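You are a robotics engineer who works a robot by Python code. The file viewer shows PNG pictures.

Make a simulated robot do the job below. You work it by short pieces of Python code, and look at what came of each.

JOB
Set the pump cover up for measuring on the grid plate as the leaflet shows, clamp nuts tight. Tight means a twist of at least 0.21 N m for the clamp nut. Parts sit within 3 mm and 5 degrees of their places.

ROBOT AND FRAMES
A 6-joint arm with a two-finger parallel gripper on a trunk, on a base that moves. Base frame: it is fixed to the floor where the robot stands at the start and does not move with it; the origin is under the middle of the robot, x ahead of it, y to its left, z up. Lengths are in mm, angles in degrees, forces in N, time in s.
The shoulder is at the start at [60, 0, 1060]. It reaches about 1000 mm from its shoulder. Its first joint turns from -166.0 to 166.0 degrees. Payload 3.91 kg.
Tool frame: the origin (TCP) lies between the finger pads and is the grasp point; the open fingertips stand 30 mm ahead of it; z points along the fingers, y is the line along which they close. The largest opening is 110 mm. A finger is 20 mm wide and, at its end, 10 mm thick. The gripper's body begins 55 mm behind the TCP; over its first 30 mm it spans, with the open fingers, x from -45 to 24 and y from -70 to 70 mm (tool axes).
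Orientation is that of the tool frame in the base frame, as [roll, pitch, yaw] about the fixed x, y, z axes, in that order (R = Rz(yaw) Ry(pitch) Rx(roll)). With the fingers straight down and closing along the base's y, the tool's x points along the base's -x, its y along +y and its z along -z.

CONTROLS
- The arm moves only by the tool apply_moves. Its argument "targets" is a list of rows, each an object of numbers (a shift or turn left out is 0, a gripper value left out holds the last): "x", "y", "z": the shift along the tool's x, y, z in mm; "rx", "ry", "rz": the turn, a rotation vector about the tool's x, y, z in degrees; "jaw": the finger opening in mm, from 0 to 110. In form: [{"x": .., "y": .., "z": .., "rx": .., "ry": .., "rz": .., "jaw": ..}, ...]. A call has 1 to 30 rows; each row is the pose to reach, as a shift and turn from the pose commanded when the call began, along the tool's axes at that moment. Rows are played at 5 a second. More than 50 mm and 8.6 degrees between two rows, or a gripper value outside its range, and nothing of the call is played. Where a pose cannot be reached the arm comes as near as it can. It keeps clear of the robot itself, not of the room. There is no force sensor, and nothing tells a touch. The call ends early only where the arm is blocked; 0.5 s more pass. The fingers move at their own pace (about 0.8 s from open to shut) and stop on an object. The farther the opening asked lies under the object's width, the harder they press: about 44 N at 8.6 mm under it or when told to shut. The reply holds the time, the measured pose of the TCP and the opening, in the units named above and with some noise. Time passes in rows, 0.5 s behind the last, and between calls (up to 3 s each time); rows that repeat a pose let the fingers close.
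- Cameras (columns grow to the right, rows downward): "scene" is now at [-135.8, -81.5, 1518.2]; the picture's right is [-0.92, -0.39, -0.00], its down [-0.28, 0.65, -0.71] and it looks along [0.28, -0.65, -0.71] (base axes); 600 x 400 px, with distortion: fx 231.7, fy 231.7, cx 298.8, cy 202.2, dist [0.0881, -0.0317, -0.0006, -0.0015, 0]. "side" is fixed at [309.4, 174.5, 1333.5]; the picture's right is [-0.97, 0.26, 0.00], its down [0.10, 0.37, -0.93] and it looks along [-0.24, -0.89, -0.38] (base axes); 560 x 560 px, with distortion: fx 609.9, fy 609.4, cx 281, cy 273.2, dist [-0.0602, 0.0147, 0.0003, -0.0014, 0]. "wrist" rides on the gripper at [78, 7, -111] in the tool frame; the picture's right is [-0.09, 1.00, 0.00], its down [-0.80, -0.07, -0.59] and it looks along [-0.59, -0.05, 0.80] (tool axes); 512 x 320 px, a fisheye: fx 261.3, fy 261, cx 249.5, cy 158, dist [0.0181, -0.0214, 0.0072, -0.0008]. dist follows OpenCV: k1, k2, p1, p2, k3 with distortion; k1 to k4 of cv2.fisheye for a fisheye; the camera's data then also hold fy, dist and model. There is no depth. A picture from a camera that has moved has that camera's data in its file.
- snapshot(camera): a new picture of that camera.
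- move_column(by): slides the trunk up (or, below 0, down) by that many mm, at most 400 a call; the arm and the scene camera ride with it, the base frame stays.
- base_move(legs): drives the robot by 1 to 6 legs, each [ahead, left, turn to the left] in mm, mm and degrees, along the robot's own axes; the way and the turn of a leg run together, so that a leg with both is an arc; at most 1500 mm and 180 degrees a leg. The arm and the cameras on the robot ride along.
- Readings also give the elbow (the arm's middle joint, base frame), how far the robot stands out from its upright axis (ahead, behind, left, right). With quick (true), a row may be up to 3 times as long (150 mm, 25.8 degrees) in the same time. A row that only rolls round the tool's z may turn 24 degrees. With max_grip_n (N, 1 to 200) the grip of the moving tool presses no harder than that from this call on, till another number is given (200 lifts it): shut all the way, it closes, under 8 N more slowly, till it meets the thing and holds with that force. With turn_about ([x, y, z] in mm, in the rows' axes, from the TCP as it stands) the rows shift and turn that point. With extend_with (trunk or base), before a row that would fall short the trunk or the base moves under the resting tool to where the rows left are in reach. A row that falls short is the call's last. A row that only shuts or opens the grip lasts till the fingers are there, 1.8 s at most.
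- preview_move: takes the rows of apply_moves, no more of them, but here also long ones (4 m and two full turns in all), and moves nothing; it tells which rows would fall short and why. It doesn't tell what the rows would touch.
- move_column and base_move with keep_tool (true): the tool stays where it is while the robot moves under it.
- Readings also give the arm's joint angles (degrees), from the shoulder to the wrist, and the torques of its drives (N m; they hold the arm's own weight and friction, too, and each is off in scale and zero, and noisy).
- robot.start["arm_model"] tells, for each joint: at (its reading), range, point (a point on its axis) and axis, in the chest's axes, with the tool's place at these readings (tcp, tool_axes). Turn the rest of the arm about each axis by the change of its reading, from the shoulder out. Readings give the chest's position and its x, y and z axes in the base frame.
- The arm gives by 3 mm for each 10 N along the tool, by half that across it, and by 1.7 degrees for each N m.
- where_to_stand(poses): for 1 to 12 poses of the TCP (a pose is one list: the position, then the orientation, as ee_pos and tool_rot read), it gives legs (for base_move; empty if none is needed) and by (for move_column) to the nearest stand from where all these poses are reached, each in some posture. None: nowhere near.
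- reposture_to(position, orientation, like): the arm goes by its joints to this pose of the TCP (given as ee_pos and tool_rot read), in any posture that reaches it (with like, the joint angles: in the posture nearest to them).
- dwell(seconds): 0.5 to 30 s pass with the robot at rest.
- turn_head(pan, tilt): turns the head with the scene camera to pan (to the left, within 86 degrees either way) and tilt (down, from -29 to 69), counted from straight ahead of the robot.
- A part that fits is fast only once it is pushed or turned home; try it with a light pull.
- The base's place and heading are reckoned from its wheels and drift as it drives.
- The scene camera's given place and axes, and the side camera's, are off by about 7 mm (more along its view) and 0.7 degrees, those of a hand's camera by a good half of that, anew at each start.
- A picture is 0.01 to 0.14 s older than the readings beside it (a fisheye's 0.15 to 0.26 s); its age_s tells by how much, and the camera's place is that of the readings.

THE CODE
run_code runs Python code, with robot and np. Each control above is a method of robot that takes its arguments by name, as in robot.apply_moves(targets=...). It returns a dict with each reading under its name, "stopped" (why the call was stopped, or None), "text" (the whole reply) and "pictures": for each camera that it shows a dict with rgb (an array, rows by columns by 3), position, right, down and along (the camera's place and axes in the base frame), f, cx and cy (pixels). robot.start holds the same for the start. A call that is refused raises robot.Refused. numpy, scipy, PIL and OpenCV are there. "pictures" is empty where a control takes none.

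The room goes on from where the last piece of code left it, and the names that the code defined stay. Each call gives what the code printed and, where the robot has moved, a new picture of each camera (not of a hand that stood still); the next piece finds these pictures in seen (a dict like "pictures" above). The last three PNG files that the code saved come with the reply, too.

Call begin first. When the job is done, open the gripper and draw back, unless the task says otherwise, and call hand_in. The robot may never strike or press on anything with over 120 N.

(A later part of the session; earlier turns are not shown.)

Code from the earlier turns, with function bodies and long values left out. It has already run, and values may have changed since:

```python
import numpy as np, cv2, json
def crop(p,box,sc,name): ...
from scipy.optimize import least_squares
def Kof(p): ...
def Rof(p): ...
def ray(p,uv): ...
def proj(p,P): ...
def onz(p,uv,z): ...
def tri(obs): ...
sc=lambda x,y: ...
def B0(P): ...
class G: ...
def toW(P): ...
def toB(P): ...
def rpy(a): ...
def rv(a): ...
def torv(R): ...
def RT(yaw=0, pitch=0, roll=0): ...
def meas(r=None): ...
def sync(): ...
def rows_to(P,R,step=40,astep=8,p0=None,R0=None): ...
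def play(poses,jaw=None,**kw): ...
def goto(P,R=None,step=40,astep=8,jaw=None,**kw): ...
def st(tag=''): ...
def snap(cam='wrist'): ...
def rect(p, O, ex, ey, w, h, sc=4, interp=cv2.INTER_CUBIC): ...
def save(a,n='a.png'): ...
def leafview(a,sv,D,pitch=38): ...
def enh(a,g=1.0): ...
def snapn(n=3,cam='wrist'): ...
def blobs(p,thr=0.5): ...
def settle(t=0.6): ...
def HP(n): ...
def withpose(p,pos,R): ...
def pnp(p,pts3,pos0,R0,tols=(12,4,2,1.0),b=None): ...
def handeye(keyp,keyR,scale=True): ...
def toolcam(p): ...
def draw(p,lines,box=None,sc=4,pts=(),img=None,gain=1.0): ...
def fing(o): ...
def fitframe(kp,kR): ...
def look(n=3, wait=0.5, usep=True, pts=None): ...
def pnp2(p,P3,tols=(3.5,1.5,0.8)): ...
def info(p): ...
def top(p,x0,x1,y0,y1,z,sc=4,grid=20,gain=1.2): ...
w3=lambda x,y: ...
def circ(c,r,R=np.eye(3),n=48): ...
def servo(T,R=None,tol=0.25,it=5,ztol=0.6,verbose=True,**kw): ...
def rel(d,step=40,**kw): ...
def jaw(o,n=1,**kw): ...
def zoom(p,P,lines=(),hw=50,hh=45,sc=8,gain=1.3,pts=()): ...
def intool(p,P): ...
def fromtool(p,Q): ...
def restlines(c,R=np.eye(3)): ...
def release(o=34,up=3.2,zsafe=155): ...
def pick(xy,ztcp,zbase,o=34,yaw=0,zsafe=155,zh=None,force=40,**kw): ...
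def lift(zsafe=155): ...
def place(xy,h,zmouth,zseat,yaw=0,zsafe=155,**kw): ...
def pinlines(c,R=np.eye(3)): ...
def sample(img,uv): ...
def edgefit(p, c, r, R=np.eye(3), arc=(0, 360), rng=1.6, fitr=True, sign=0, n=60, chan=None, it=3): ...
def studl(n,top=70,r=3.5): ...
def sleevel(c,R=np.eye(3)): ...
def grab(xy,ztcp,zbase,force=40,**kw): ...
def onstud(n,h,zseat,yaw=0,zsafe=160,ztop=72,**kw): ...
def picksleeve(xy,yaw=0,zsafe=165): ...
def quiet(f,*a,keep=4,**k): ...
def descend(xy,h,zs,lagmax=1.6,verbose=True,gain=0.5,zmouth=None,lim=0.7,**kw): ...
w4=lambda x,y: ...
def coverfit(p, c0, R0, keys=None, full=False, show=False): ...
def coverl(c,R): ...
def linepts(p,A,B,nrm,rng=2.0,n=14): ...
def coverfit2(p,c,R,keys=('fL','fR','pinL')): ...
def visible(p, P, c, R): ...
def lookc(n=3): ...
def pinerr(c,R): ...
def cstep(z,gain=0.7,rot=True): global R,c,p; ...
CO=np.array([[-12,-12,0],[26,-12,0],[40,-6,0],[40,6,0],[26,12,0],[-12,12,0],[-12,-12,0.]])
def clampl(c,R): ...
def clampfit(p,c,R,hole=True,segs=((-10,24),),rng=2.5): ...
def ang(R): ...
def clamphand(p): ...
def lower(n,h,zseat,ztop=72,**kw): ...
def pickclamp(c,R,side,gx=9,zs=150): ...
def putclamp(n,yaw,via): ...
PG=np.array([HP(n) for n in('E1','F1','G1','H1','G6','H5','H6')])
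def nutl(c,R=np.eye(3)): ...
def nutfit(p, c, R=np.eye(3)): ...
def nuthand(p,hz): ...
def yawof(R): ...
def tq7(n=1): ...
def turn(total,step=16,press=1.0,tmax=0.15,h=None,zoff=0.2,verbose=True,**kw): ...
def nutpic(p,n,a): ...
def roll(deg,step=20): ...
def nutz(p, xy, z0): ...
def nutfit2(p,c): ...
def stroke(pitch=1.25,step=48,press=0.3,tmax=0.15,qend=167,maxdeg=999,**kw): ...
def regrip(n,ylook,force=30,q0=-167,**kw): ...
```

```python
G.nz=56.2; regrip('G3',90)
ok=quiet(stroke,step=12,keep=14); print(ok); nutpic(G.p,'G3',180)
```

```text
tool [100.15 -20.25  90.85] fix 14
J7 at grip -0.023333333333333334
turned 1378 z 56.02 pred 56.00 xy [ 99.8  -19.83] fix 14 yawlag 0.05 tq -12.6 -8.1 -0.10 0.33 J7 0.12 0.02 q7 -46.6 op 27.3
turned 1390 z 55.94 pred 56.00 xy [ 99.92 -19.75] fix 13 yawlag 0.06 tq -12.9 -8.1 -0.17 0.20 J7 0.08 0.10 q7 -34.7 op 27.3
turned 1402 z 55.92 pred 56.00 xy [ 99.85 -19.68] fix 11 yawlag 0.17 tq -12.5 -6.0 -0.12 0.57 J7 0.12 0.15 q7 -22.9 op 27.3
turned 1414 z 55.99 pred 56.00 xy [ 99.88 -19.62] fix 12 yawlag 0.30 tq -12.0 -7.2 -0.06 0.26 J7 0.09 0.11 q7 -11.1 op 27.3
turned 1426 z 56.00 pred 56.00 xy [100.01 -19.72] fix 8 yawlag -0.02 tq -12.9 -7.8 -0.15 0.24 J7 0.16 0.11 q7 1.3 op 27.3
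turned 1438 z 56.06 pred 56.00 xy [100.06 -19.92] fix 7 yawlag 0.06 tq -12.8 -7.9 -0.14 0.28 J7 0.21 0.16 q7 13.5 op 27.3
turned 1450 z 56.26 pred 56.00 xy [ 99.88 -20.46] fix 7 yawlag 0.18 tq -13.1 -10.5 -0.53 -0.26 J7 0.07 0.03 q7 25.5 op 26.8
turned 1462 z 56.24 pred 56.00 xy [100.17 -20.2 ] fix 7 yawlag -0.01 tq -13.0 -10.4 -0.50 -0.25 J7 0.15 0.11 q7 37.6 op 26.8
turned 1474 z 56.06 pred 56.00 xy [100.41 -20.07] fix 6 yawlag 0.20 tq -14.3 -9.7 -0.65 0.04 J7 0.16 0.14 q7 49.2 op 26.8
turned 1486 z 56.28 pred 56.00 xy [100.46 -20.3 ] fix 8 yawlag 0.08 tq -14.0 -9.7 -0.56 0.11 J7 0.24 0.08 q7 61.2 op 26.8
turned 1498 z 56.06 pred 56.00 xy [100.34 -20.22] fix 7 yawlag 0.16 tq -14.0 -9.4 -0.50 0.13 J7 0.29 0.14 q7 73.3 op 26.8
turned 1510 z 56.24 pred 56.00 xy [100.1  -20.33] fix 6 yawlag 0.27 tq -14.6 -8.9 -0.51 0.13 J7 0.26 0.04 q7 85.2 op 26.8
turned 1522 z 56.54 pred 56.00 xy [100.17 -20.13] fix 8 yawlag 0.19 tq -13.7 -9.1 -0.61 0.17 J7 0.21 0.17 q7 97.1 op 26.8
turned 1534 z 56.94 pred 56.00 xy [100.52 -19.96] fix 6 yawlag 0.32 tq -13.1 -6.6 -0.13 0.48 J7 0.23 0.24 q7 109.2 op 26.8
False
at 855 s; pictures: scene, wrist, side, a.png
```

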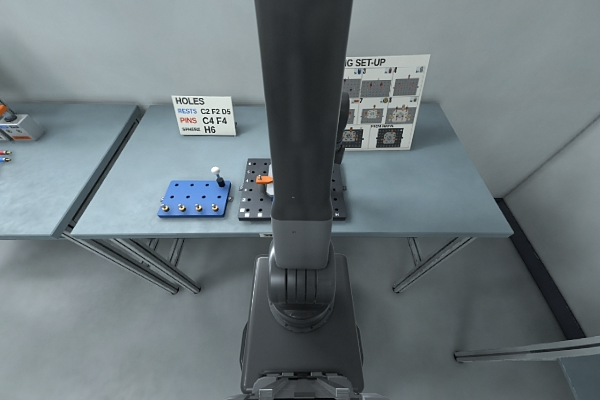

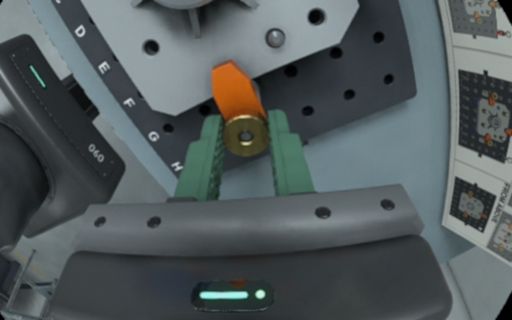

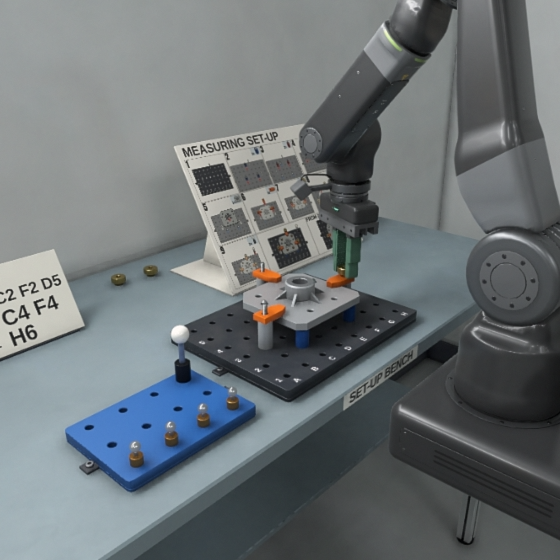

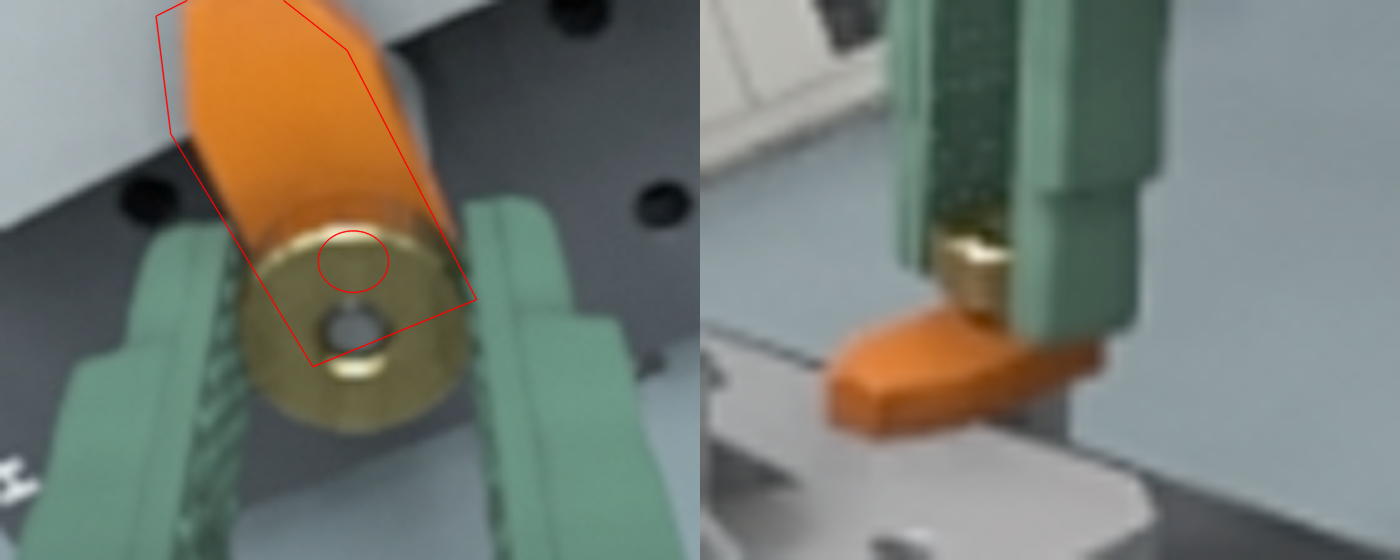

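```python
from scipy.optimize import minimize
def clampangle(p,n,a0,xmin=17,free=False,show=False):
    base=HP(n)+[0,0,56.1]; img=p['rgb'].astype(np.float32)
    R0=rv([0,0,a0]); roi=proj(p,base+np.array([[x,y,z] for x in(xmin,48) for y in(-20,20) for z in(0,-10)])@R0.T)
    x0,y0=np.maximum(np.floor(roi.min(0)).astype(int),0); x1,y1=np.ceil(roi.max(0)).astype(int); x1=min(x1,img.shape[1]-1); y1=min(y1,img.shape[0]-1)
    a=img[y0:y1,x0:x1]; S=4; a=cv2.resize(a,None,fx=S,fy=S,interpolation=cv2.INTER_CUBIC)
    M=np.clip(((a[...,0]-a[...,2])/(a[...,0]+a[...,2]+10)-0.05)/0.35,0,1)
    green=cv2.dilate(((a[...,1]>a[...,0]*1.18)&(a[...,1]>a[...,2]*1.05)).astype(np.uint8),np.ones((13,13),np.uint8))>0
    f=lambda P:(proj(p,P)-[x0,y0]+.5)*S-.5
    def hull(P):
        m=np.zeros(M.shape,np.uint8); cv2.fillConvexPoly(m,cv2.convexHull(np.round(f(P)*16).astype(np.int32)),255,cv2.LINE_AA,4); return m
    nut=hull(np.vstack([circ(base+[0,0,z],r_) for z,r_ in((19,16.5),(4,16.5),(0,15),(-10,15))]))>0
    W=(~green)&(~nut)&(hull(base+np.array([[x,y,z] for x in(xmin-8,48) for y in(-20,20) for z in(0,-10)])@R0.T)>0)
    def cost(x):
        R=rv([0,0,a0+x[0]]); P=base+R0@[x[1],x[2],0]+np.vstack([CO[:6],CO[:6]-[0,0,10]])@R.T
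        m=cv2.GaussianBlur(hull(P).astype(np.float32)/255,(0,0),3); return float((((m-M)*W)**2).sum())
    ths=np.arange(-20,20.1,1.0); t=ths[np.argmin([cost([t,0,0]) for t in ths])]
    ths=t+np.arange(-1,1.01,0.1); t=ths[np.argmin([cost([t,0,0]) for t in ths])]
    if free:
        s=minimize(cost,[t,0,0],method='Nelder-Mead',options=dict(initial_simplex=np.array([[t,0,0],[t+1,0,0],[t,.5,0],[t,0,.5]]),xatol=0.02,fatol=0.5)); return s.x
    return t
print([clampangle(G.pcl,n,a) for n,a in(('B3',0),('G3',180),('E6',270))], clampangle(G.pr,'G3',180))
t=clampangle(G.p,'G3',180); print(t)
save(zoom(G.p,[85,-20,56],clampl(HP('G3')+[0,0,56.1],rv([0,0,180+t])),hw=70,hh=56,sc=6))
```

```text
[np.float64(0.6999999999999998), np.float64(-2.9000000000000004), np.float64(1.7999999999999998)] -0.5000000000000004
-4.5
at 855 s; pictures: a.png
```

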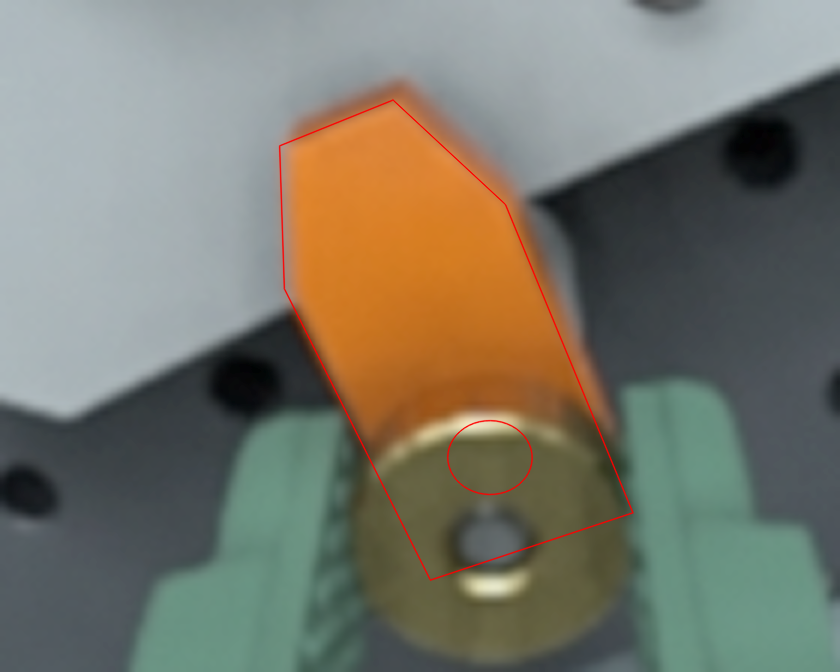

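```python
from scipy.ndimage import gaussian_filter1d as gf
def clampangle(p,n,a0,t0=None,ret=False):
    base=HP(n)+[0,0,56.1]; img=cv2.GaussianBlur(p['rgb'].astype(np.float32),(0,0),0.5)
    segs=[((14,-12),(25,-12)),((28,-11.14),(38.5,-6.64)),((38.5,6.64),(28,11.14)),((25,12),(14,12)),((40,-4),(40,4))]
    def pts(x,rng):
        R=rv([0,0,a0+x[0]]); c=base+rv([0,0,a0])@[x[1],x[2],0]; out=[]
        for A,B in segs:
            A=np.r_[A,0.];B=np.r_[B,0.]; t=(B-A)/np.linalg.norm(B-A); nr=np.array([t[1],-t[0],0]); N=R@nr
            Q=c+(A+(B-A)*np.linspace(0,1,8)[:,None])@R.T; s=np.arange(-rng,rng+.01,0.1)
            v_=(p['position']-Q.mean(0)); near=(v_@N)/v_[2]>0.04
            I=sample(img,proj(p,(Q[:,None]+s[None,:,None]*N).reshape(-1,3)).reshape(8,len(s),2))
            ch=I[...,0] if near else I[...,0]-I[...,2]
            m=np.maximum(-gf(ch,3,axis=1,order=1,mode='nearest'),0); W=np.maximum(m-0.6*m.max(1)[:,None],0); e=(W*s).sum(1)/np.maximum(W.sum(1),1e-9)
            for k in range(8):
                i0=I[k,0];i1=I[k,-1]
                if i0[0]<1.5*i0[2] or i0[0]<1.3*i0[1] or (i1[1]>1.2*i1[0] and i1[1]>i1[2]*1.05) or m[k].max()<0.8: continue
                out.append((Q[k]+e[k]*N,A,nr,0.35 if near else 1.0))
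        return out
    def fit(x,o):
        def res(x):
            R=rv([0,0,a0+x[0]]); c=base+rv([0,0,a0])@[x[1],x[2],0]
            return np.r_[[w*(((P-c)@R-A)@nr-x[3])/0.2 for P,A,nr,w in o],x[1]/0.3,x[2]/0.3,x[3]/0.2]
        s=least_squares(res,x,loss='soft_l1'); return s.x,s.cost
    x=np.array([t0 or 0.,0,0,0])
    for rng in(4.5,2.5,1.5):
        o=pts(x,rng)
        if len(o)<5: return np.nan
        x,cost=fit(x,o)
    return (x,len(o),cost) if ret else round(float(x[0]),1)
for n,a in(('B3',0),('G3',180),('E6',270)): print(n,clampangle(G.pcl,n,a,ret=True))
print(clampangle(G.pr,'G3',180,ret=True)); x=clampangle(G.p,'G3',180,-3,ret=True); print(x)
save(zoom(G.p,[85,-20,56],clampl(HP('G3')+[-x[0][1],-x[0][2],56.1],rv([0,0,180+x[0][0]])),hw=70,hh=56,sc=6))
```

```text
B3 (array([-0.43, -0.7 ,  0.29,  0.04]), 40, np.float64(5.030010340809275))
G3 (array([ 0.5 , -0.17, -0.67,  0.11]), 40, np.float64(5.070000146543074))
E6 (array([ 0.07, -0.5 , -0.18,  0.14]), 40, np.float64(2.815768579522649))
(array([-0.55,  0.47, -0.18, -0.01]), 28, np.float64(1.6251057493231733))
(array([-5.62, -0.25,  0.  ,  0.09]), 40, np.float64(3.5005071354155346))
at 855 s; pictures: a.png
```

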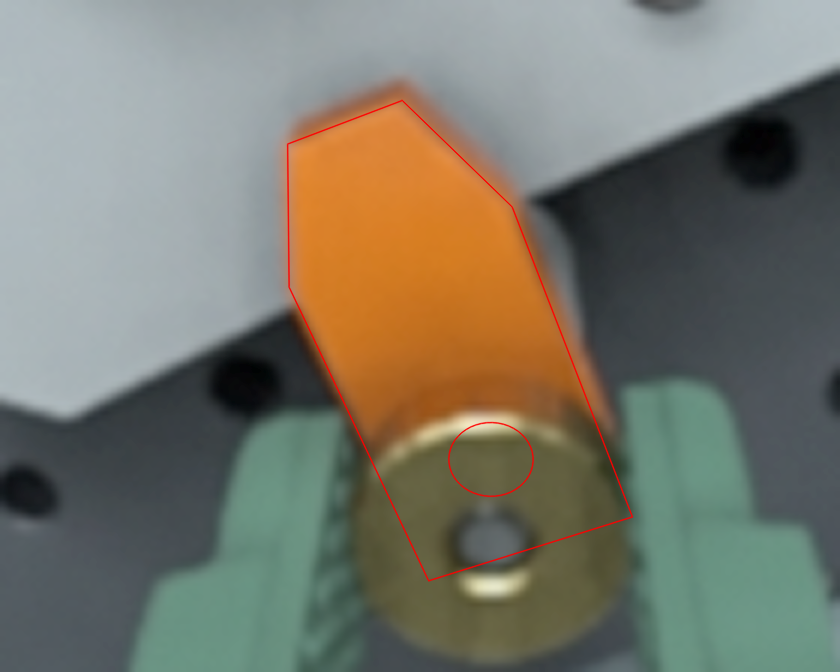

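```python
def tighten(n,a0,steps,step=8,tstop=0.42,t0=0,**kw):
    for i in range(steps):
        if G.last['joint angles'][6]+step>170: print('range end'); return
        roll(-step,8); G.turned+=step; t=[G.last['joint torques'][6]]; p=look(3,**kw); t.append(G.last['joint torques'][6]); G.p=p
        ca=clampangle(p,n,a0,t0); t0=ca if ca==ca else t0
        print(f'turned {G.turned:.0f} J7 {t} yawlag {torv(p["R"]@G.cR.T)[2]:.2f} q7 {G.last["joint angles"][6]} clamp {ca} z {fromtool(p,G.h)[2]:.2f} fix {p["fix"]} tq',G.last['joint torques'][1:6])
        if np.mean(t)>tstop: return
print([tq7(1) for i in range(1)], [robot.dwell(seconds=0.5)['joint torques'][6] for i in range(5)])
tighten('G3',180,7,t0=-5.6)
```

```text
[0.14] [0.11, 0.19, 0.16, 0.13, 0.12]
turned 1542 J7 [0.19, 0.15] yawlag 0.40 q7 117.2 clamp -5.6 z 57.54 fix 6 tq [-12.18, 0.06, -7.12, -0.06, 0.25]
turned 1550 J7 [0.34, 0.32] yawlag 0.23 q7 125.6 clamp -5.7 z 56.82 fix 4 tq [-12.0, 0.31, -5.3, 0.09, 0.56]
turned 1558 J7 [0.38, 0.23] yawlag 0.30 q7 133.5 clamp -5.1 z 56.97 fix 6 tq [-11.82, 0.09, -5.79, -0.18, 0.49]
turned 1566 J7 [0.23, 0.16] yawlag 0.36 q7 141.5 clamp -4.4 z 57.18 fix 6 tq [-12.7, 0.41, -7.74, -0.05, 0.25]
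turned 1574 J7 [0.14, 0.17] yawlag 0.45 q7 149.2 clamp -5.7 z 56.72 fix 6 tq [-11.5, 0.22, -6.94, 0.01, 0.27]
turned 1582 J7 [0.3, 0.22] yawlag 0.14 q7 157.8 clamp -5.1 z 57.08 fix 8 tq [-12.05, 0.41, -6.24, 0.16, 0.53]
turned 1590 J7 [0.18, 0.22] yawlag 0.22 q7 165.5 clamp -5.9 z 57.51 fix 7 tq [-12.01, 0.3, -6.76, 0.1, 0.26]
at 866 s; pictures: scene, wrist, side
```

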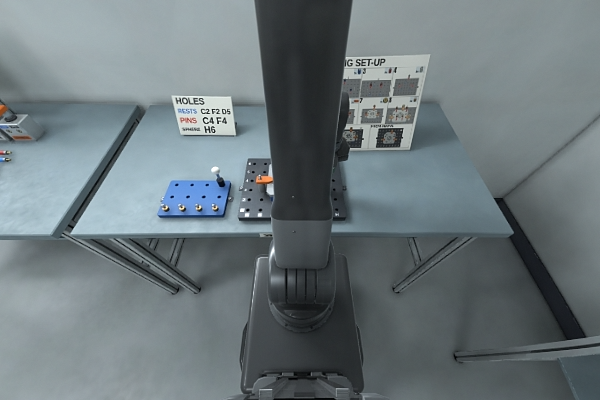

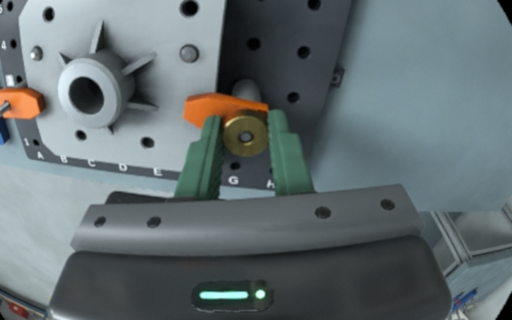

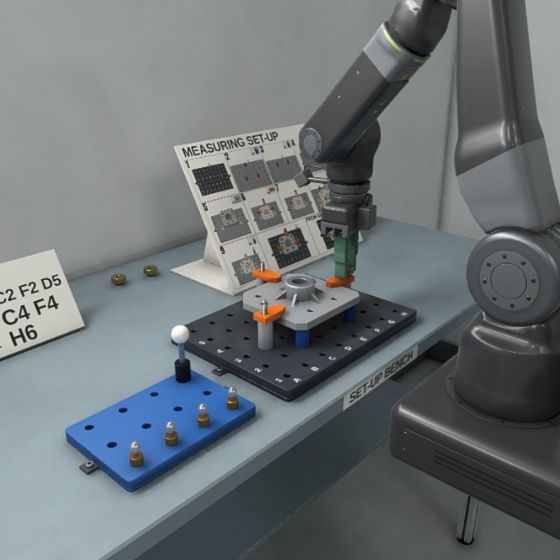

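```python
jaw(40); print('J7 open',[robot.dwell(seconds=0.5)['joint torques'][6] for i in range(6)])
cur=-G.last['joint angles'][6]+G.q7c; roll(-45-cur); p=look(12); info(p); G.n1=p
ps=snapn(12,'side')
def stretch(a):
    a=a.astype(np.float32); b=cv2.GaussianBlur(a,(0,0),12); return np.clip(b*1.2+(a-b)*3,0,255).astype(np.uint8)
c=np.array([100,-20,56.1])
save(np.hstack([stretch(zoom(p,c+[0,0,14],hw=32,hh=32,sc=11)),zoom(ps,c,hw=22,hh=22,sc=16)]))
```

```text
J7 open [0.0, 0.02, 0.01, 0.01, 0.08, -0.01]
fix 7 0.2 T [100.05 -20.3   91.23] T-cmd [ 1.03 -0.35  0.39] T-T0 [ 0.51 -0.12 -0.14] rot [ 0.16 -0.16  0.02]
at 872 s; pictures: scene, wrist, side, a.png
```

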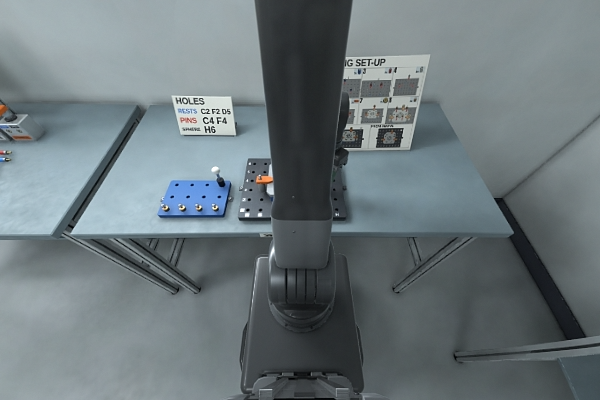

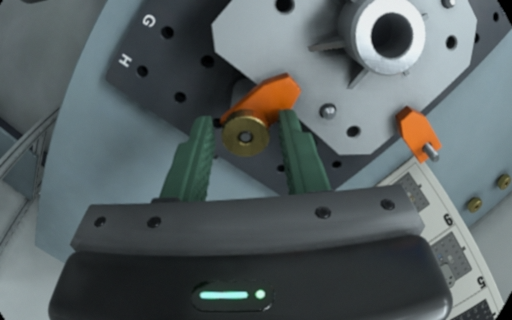

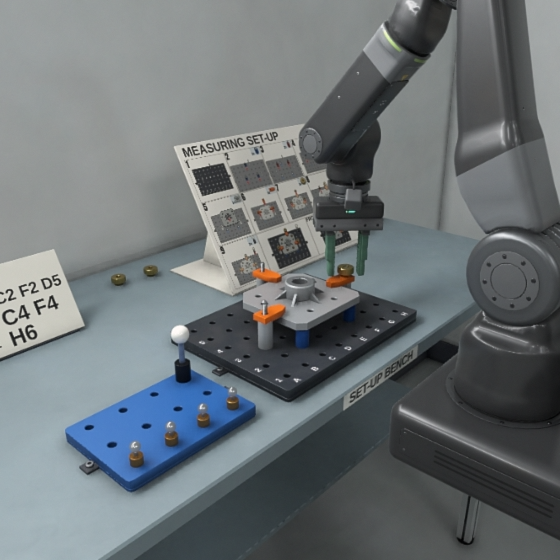

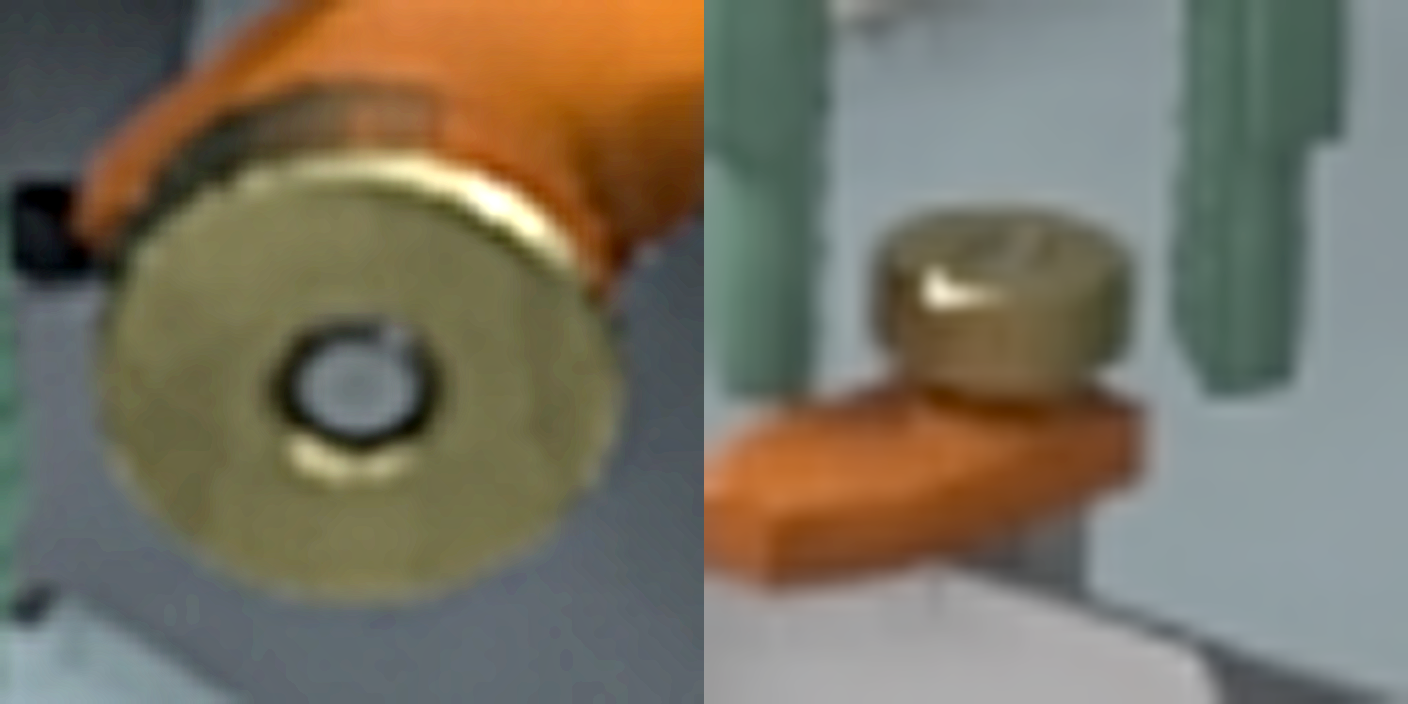

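```python
roll(155); p=look(2); T=np.array([100,-20,90.5]); rel((T-p['T'])*0.8); p=look(2); info(p); G.h=np.array([0,0,p['T'][2]-56.1])
jaw(0,max_grip_n=200); print(G.last['opening'],[robot.dwell(seconds=0.5)['joint torques'][6] for i in range(4)])
tighten('G3',180,12,step=4,t0=-5.5,tstop=0.5)
```

```text
fix 12 0.12 T [100.01 -19.98  90.7 ] T-cmd [ 0.93 -0.52  0.36] T-T0 [ 0.08 -0.23 -0.17] rot [-0.1   0.19 -0.26]
26.6 [0.03, 0.09, 0.02, 0.01]
turned 1594 J7 [0.36, 0.27] yawlag 0.54 q7 -108.5 clamp -7.4 z 55.83 fix 13 tq [-12.77, 0.33, -8.15, -0.12, 0.18]
turned 1598 J7 [0.47, 0.31] yawlag 0.55 q7 -104.3 clamp -7.5 z 55.85 fix 14 tq [-13.05, 0.4, -7.76, -0.18, 0.14]
turned 1602 J7 [0.39, 0.26] yawlag 0.54 q7 -100.4 clamp -7.8 z 56.03 fix 14 tq [-12.94, 0.1, -7.96, -0.43, 0.22]
turned 1606 J7 [0.35, 0.26] yawlag 0.41 q7 -96.3 clamp -7.7 z 55.87 fix 13 tq [-12.7, 0.28, -8.12, -0.41, 0.24]
turned 1610 J7 [0.31, 0.22] yawlag 0.25 q7 -92.2 clamp -7.8 z 55.90 fix 13 tq [-12.34, -0.07, -8.0, -0.47, 0.31]
turned 1614 J7 [0.48, 0.33] yawlag 0.51 q7 -88.4 clamp -8.1 z 56.13 fix 14 tq [-12.67, 0.39, -7.91, -0.46, 0.24]
turned 1618 J7 [0.52, 0.21] yawlag 0.55 q7 -84.4 clamp -8.5 z 56.02 fix 14 tq [-12.83, 0.35, -7.8, -0.41, 0.19]
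turned 1622 J7 [0.48, 0.28] yawlag 0.57 q7 -80.5 clamp -8.6 z 55.92 fix 13 tq [-12.78, -0.14, -7.62, -0.36, 0.21]
turned 1626 J7 [0.46, 0.29] yawlag 0.45 q7 -76.4 clamp -9.7 z 55.97 fix 15 tq [-12.94, 0.01, -7.93, -0.41, 0.31]
turned 1630 J7 [0.52, 0.25] yawlag 0.47 q7 -72.3 clamp -9.8 z 56.00 fix 14 tq [-12.85, 0.22, -7.59, -0.38, 0.15]
turned 1634 J7 [0.47, 0.28] yawlag 0.39 q7 -68.3 clamp -10.5 z 55.92 fix 15 tq [-12.83, 0.15, -7.93, -0.41, 0.15]
turned 1638 J7 [0.53, 0.29] yawlag 0.44 q7 -64.4 clamp -10.9 z 55.87 fix 14 tq [-12.82, 0.29, -8.35, -0.37, 0.29]
at 891 s; pictures: scene, wrist, side
```

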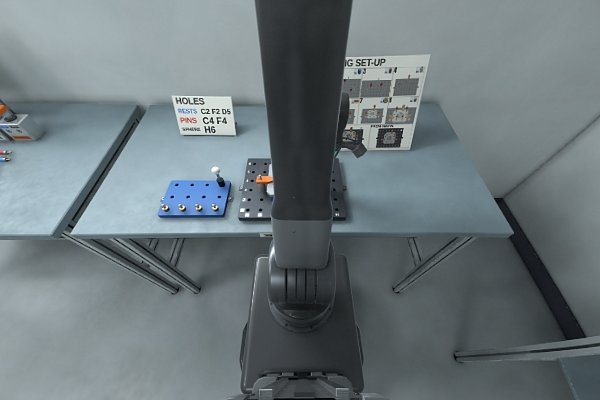

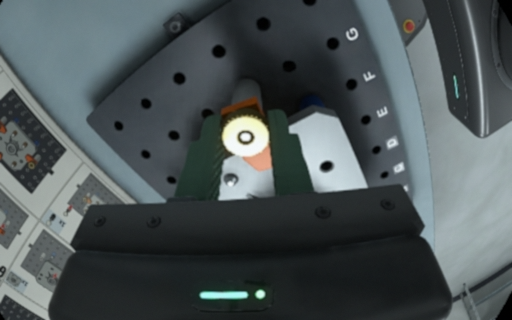

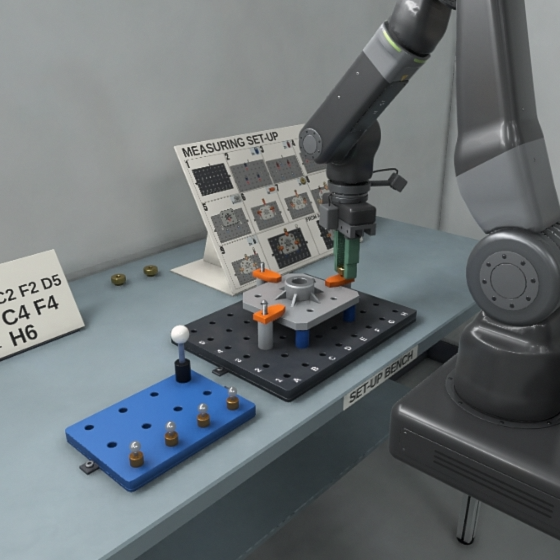

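```python
def setyaw(y,step=20):
    cur=-G.last['joint angles'][6]+G.q7c; d=(y-yawof(G.cR)+180)%360-180
    d+=360*np.round((y-cur-d)/360); roll(d,step)
def measclamp(n,a0,t0,yaw,back=20,z=125,**kw):
    P=HP(n)+rv([0,0,a0])@[back,0,0]; goto([G.cp[0],G.cp[1],z],step=15); setyaw(yaw); goto([P[0],P[1],z]); p=look(5,**kw); G.p=p
    x,k,cost=clampangle(p,n,a0,t0,ret=True); print('clamp',n,'angle %.2f shift'%x[0],x[1:3],k,round(cost,1),'fix',p['fix']); return x
jaw(40); x=measclamp('G3',180,-10,-90,back=5,pts=PG); t=x[0]
save(zoom(G.p,[85,-20,56],clampl(HP('G3')+[-x[1],-x[2],56.1],rv([0,0,180+t])),hw=70,hh=56,sc=6))
def toclamp(n,a0,t,side,gx=21,**kw):
    yaw=(a0+t+90*side+180)%360-180; g=HP(n)+rv([0,0,a0+t])@[gx,0,0]
    setyaw(yaw); goto([g[0],g[1],G.cp[2]],jaw=38); goto([g[0],g[1],110],step=10); p=look(2,**kw); off=p['T']-G.cp
    goto(np.r_[g[:2],88]-off,step=6); p=look(2,**kw); off=0.4*off+0.6*(p['T']-G.cp); goto(np.r_[g[:2],79]-off,step=4); p=look(3,**kw); print('at',p['T']-np.r_[g[:2],79],p['fix'],G.last['joint torques']); G.p=p
toclamp('G3',180,t,-1)
save(np.hstack([zoom(G.p,[85,-20,56],hw=60,hh=56,sc=5),zoom(snapn(4,'side'),[90,-20,60],hw=35,hh=28,sc=10)]),'b.png')
```

```text
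clamp G3 angle -11.05 shift [-0.1  -0.02] 40 2.9 fix 5
at [-0.23  0.88  0.18] 13 [-0.83, -13.28, 0.14, -8.17, -0.39, -0.04, 0.0]
at 904 s; pictures: scene, wrist, side, a.png, b.png
```

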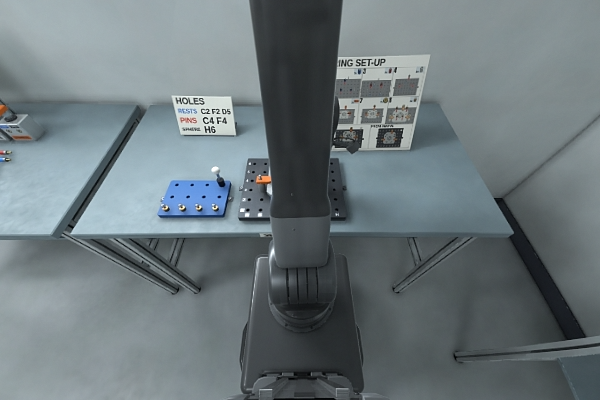

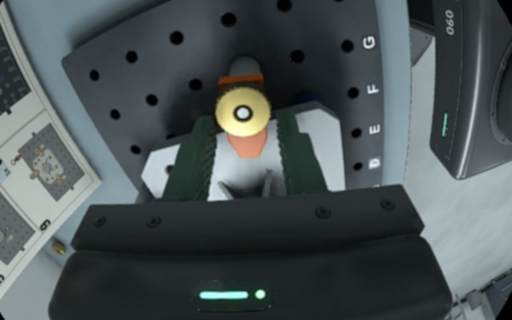

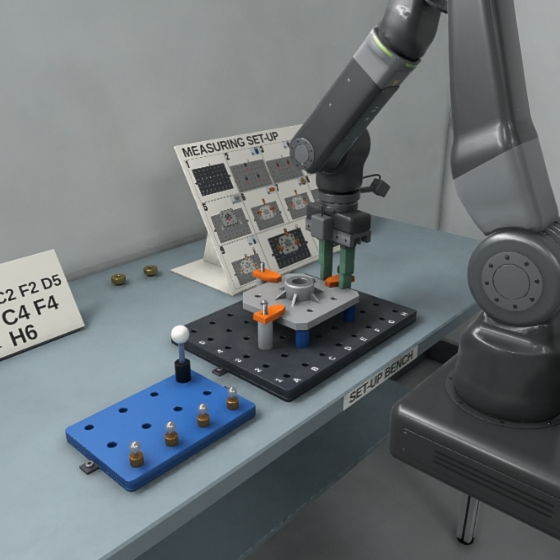

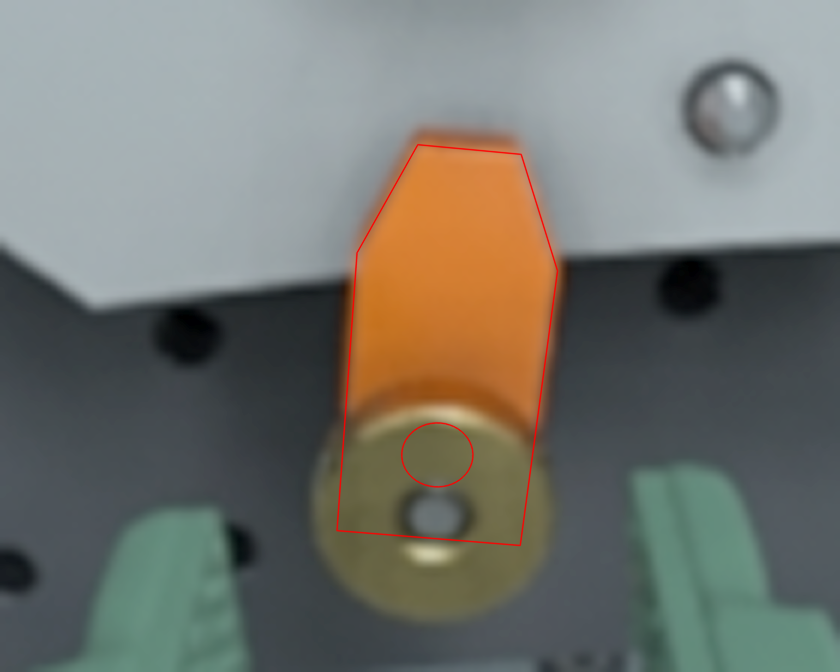

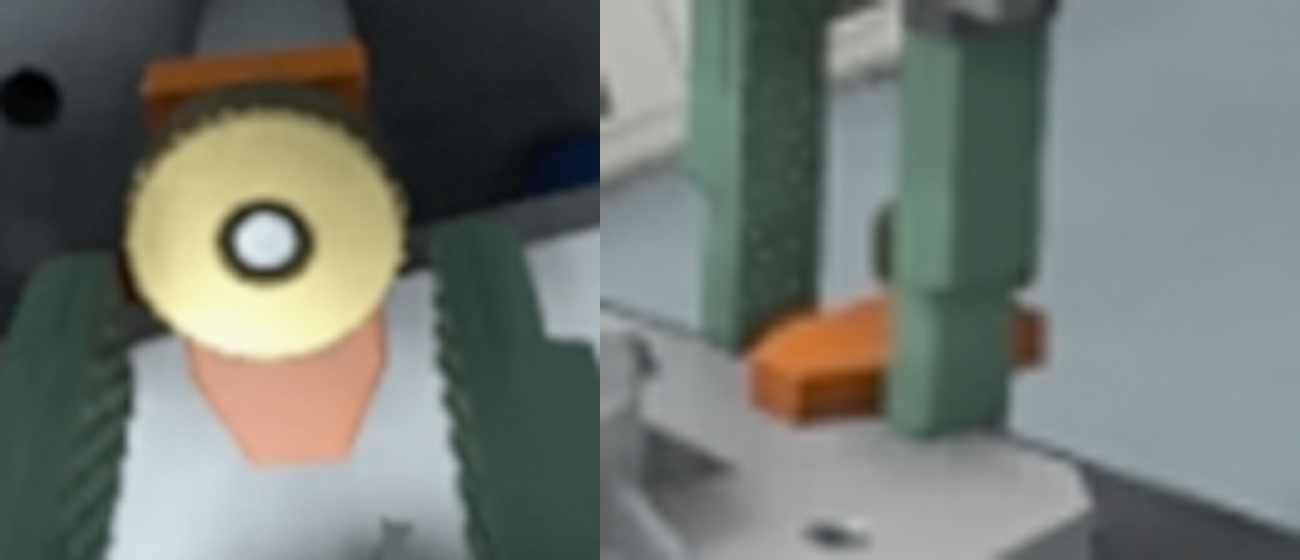

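```python
def swing(n,a0,t,target,step=2.0,maxn=12,**kw):
    ax=HP(n)[:2]; p=look(2,**kw); axc=G.cp+np.r_[ax,0]-p['T']*[1,1,0]; axc[2]=G.cp[2]; y0=yawof(p['R'])
    for i in range(maxn):
        s=np.clip(target-t,-step,step)
        if abs(s)<0.5: break
        Rz=rv([0,0,s]); play([(axc+Rz@(G.cp-axc),Rz@G.cR)]); tq=G.last['joint torques']; p=look(3,**kw); G.p=p
        ca=clampangle(p,n,a0,t+s); tool=(yawof(p['R'])-y0+180)%360-180
        print(f'clamp {ca} tool turned {tool:.1f} T-cmd {p["T"]-G.cp} lag {torv(p["R"]@G.cR.T)[2]:.2f} tq {tq} fix {p["fix"]}')
        t=ca if ca==ca else t+s
        if abs(tq[6])>1.1 or abs(tq[4])>5 or abs(tq[5])>5: print('load high'); break
    return t
rel([0.1,-0.7,0]); jaw(0,max_grip_n=200); print(G.last['opening'],G.last['joint torques'])
t=swing('G3',180,t,1.0,maxn=8)
save(zoom(G.p,[85,-20,56],clampl(HP('G3')+[0,0,56.1],rv([0,0,180+t])),hw=70,hh=56,sc=6))
```

```text
22.9 [-0.98, -12.4, 0.28, -6.89, -0.32, 0.19, 0.04]
clamp -9.6 tool turned 1.4 T-cmd [1.08 0.83 0.39] lag -0.38 tq [-2.09, -12.55, 0.07, -5.05, -0.3, 0.47, -0.47] fix 13
clamp -8.5 tool turned 3.2 T-cmd [1.24 1.12 0.39] lag -0.61 tq [-1.1, -12.69, 0.13, -5.31, -0.49, 0.33, -0.48] fix 13
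clamp -6.7 tool turned 5.3 T-cmd [1.21 1.21 0.34] lag -0.52 tq [-2.4, -11.05, 0.15, -4.4, -0.23, 1.03, -0.69] fix 14
clamp -4.9 tool turned 7.1 T-cmd [0.89 1.3  0.23] lag -0.68 tq [-2.04, -12.62, 0.0, -5.42, -0.34, 0.39, -0.77] fix 12
clamp -3.2 tool turned 9.2 T-cmd [0.88 1.49 0.27] lag -0.61 tq [-1.61, -12.57, 0.17, -6.17, -0.21, 0.3, -0.56] fix 13
clamp -1.6 tool turned 11.0 T-cmd [0.8  1.39 0.27] lag -0.75 tq [-2.0, -12.61, 0.5, -4.21, -0.35, 0.62, -0.78] fix 13
clamp 0.5 tool turned 13.1 T-cmd [0.69 1.41 0.26] lag -0.68 tq [-1.85, -10.54, 0.58, -4.0, -0.08, 0.86, -0.74] fix 13
clamp 1.5 tool turned 14.1 T-cmd [0.59 1.16 0.19] lag -0.19 tq [-1.4, -11.28, 0.13, -4.68, -0.09, 0.98, -0.44] fix 13
at 914 s; pictures: scene, wrist, side, a.png
```

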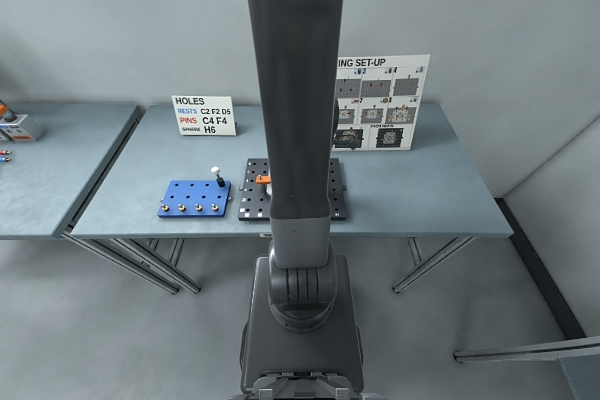

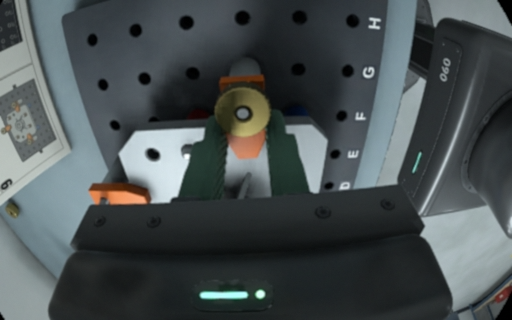

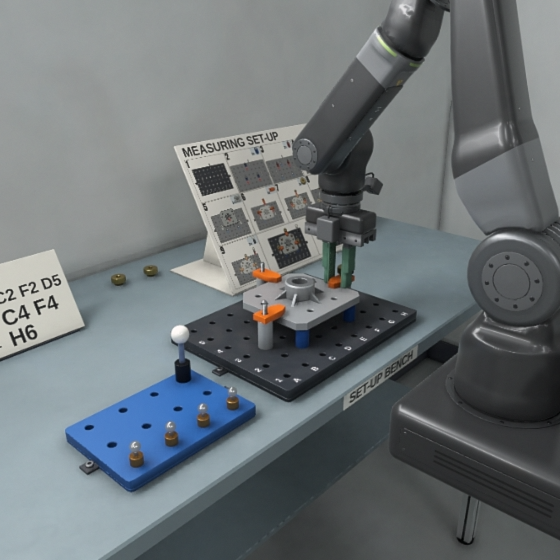

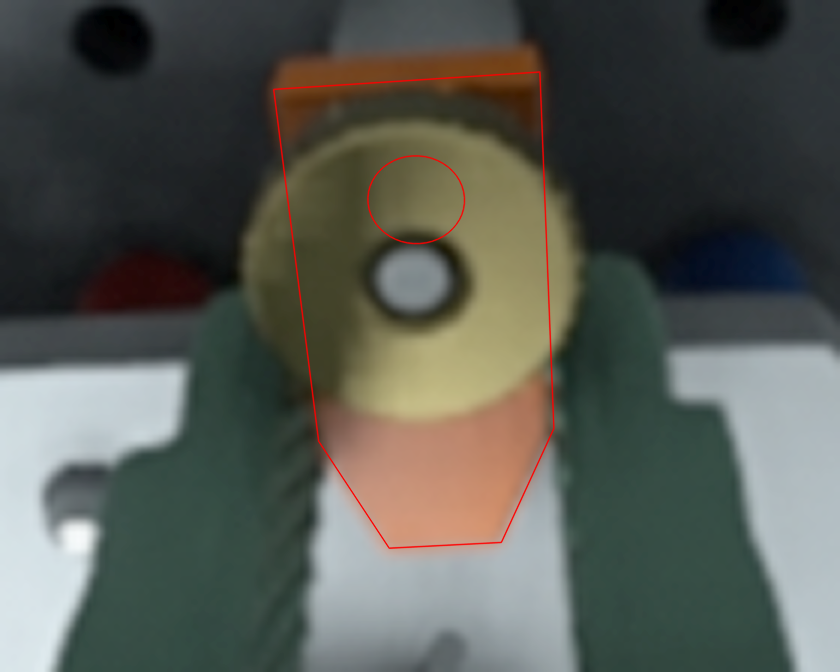

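```python
def tonut(n,yaw,**kw):
    xy=HP(n)[:2]; jaw(40); goto([G.cp[0],G.cp[1],115],step=10); setyaw(yaw); goto(np.r_[xy,115]); p=look(2,**kw); off=p['T']-G.cp
    goto(np.r_[xy,96]-off,step=6); p=look(2,**kw); off=0.4*off+0.6*(p['T']-G.cp); goto(np.r_[xy,90.8]-off,step=4); p=look(2,**kw)
    e=np.r_[xy,90.8]-p['T']
    if np.hypot(*e[:2])>0.5: rel(e*[0.8,0.8,0]); p=look(2,**kw)
    G.h=np.array([0,0,p['T'][2]-56.1]); jaw(0,max_grip_n=200); print('nut gripped',p['T'],G.last['opening'],'J7',np.mean([robot.dwell(seconds=0.5)['joint torques'][6] for i in range(4)]))
tonut('G3',90); tighten('G3',180,3,step=3,t0=1.5,tstop=0.5)
jaw(40); x=measclamp('G3',180,1,-90,back=5,pts=PG)
```

```text
nut gripped [100.14 -19.72  91.25] 26.4 J7 -3.469446951953614e-18
turned 1641 J7 [0.53, 0.29] yawlag 0.28 q7 -88.4 clamp 1.1 z 55.73 fix 13 tq [-13.67, 0.23, -10.6, -0.59, -0.46]
turned 1644 J7 [0.33, 0.3] yawlag 0.50 q7 -85.6 clamp 1.0 z 55.67 fix 13 tq [-13.35, 0.49, -10.62, -0.42, -0.38]
turned 1647 J7 [0.43, 0.33] yawlag 0.44 q7 -82.5 clamp 0.3 z 55.85 fix 14 tq [-12.72, 0.26, -10.33, -0.41, -0.54]
clamp G3 angle 0.23 shift [-0.13  0.09] 40 3.5 fix 5
at 931 s; pictures: scene, wrist, side
```

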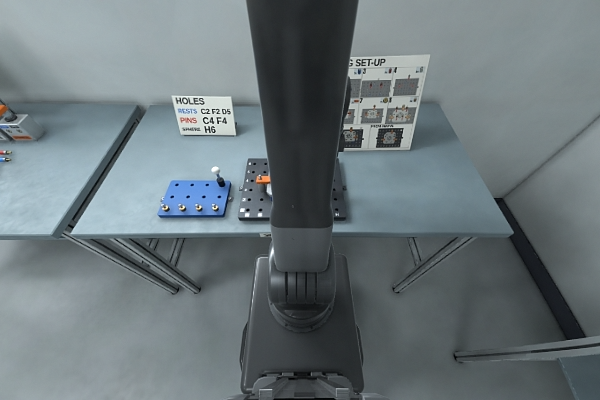

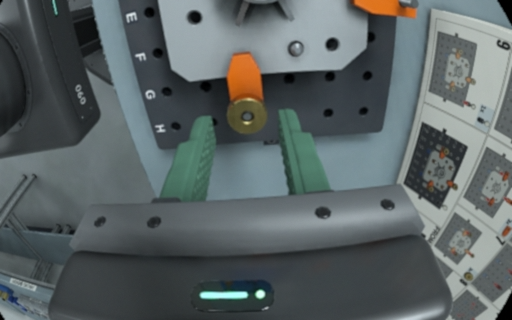

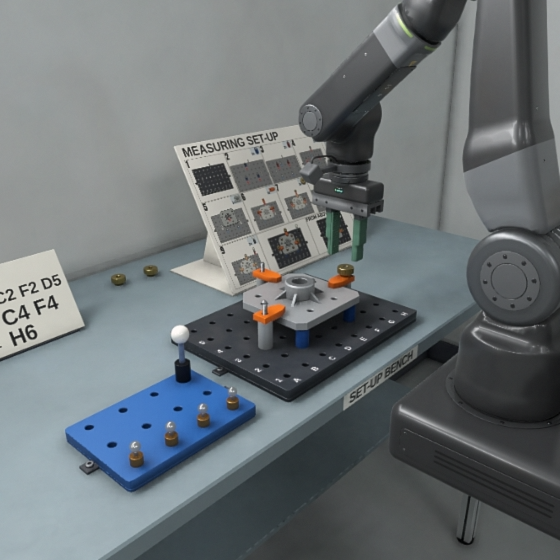

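```python
def prev(poses):
    rows=[]
    for P,R in poses:
        d=G.cR.T@(np.array(P,float)-G.cp); w=torv(G.cR.T@R); rows.append(dict(zip(('x','y','z','rx','ry','rz'),map(float,np.r_[d,w]))))
    print(robot.preview_move(targets=rows)['text'])
goto([60,20,150],RT(0)); goto([-110,200,150],RT(0),jaw=48)
prev([([-90,330,110],RT(0)),([-86,394,70],RT(0)),([-86,394,15],RT(0))])
a=G.sv3[0]; print(onz(G.sv3[1],[w3(225,322),w3(160,95)],-18))
for q in G.sv3: print([nutfit(q,np.array([x,y,-20.])) for x,y in((-86,394.5),(-15,385))])
```

```text
every row is in reach
[[111.37 362.57 -18.  ]
 [105.16 239.   -18.  ]]
[array([-86.15, 392.79, -20.  ]), array([-15.5 , 383.69, -20.  ])]
[array([-86.46, 393.45, -20.  ]), array([-15.67, 384.33, -20.  ])]
[array([-86.64, 393.56, -20.  ]), array([-15.66, 384.59, -20.  ])]
at 936 s; pictures: scene, wrist, side
```

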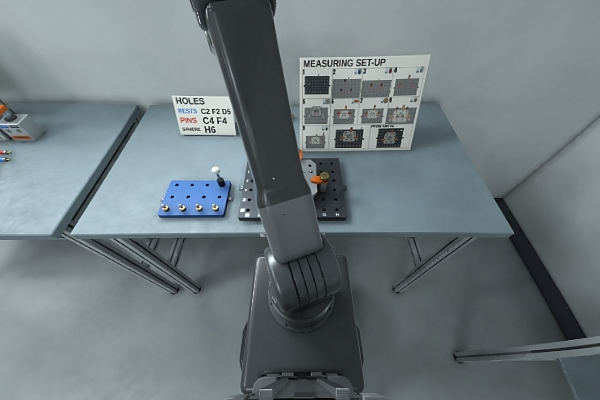

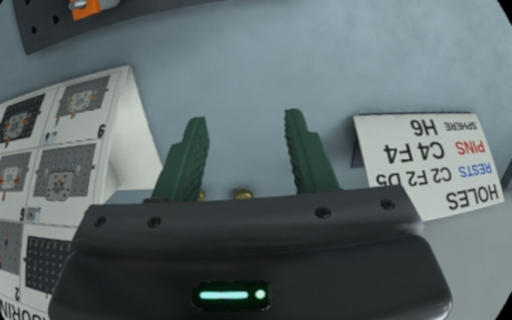

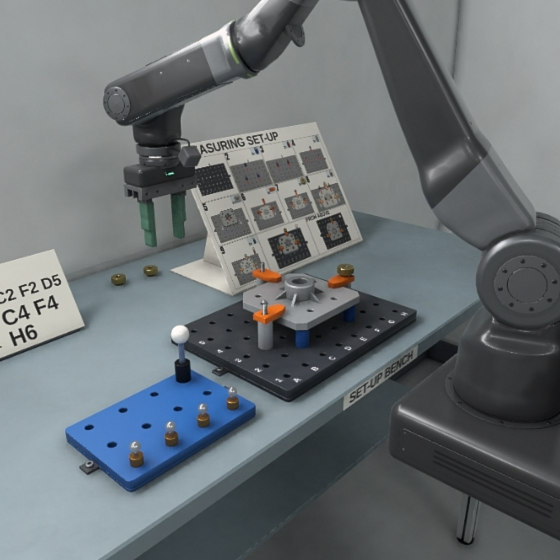

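```python
def picknut(xy,path_up):
    goto(np.r_[xy,50],step=12); p=look(5,usep=False); c=nutfit(p,np.r_[xy,-20.]); print('nut',c); st()
    p=grab(c[:2],15,-20,usep=False); rel([0,0,20],step=5)
    for P in path_up: goto(P,step=25)
    p=look(5,usep=False); t=nuthand(p,G.h[2]); G.h=np.array([t[0]+0.15,0.05,G.h[2]]); print(G.h); c=fromtool(p,G.h)
    save(np.hstack([zoom(p,c+[0,0,10],nutl(c),hw=40,hh=35,sc=7),zoom(p,c+[0,0,10],hw=40,hh=35,sc=7)]))
goto([-100,330,110],step=25); goto([-86.4,393.4,70],step=15)
picknut(np.array([-86.4,393.4]),[[-95,350,90],[-120,220,150]])
```

```text
nut [-86.28 392.78 -20.  ]
 tcp [-87.4  393.18  50.87] err [-1.   -0.22  0.87] rot err [ 0.14 -0.14  0.27] open 47.5 q [-13.2, 73.3, 0.0, 24.2, -0.1, 82.3, 13.5]
at 0 [ 0.33  0.03 -0.92]
held 26.5 fix 0 h [ 0.53  0.58 33.52]
far top edge [-0.25  0.13 16.02] near low edge [-1.71 -0.08 27.02] bore [-0.99  0.16 16.02] (np.float64(4.779287680934622), np.float64(0.11058329512152082))
[-0.1   0.05 33.52]
at 950 s; pictures: scene, wrist, side, a.png
```

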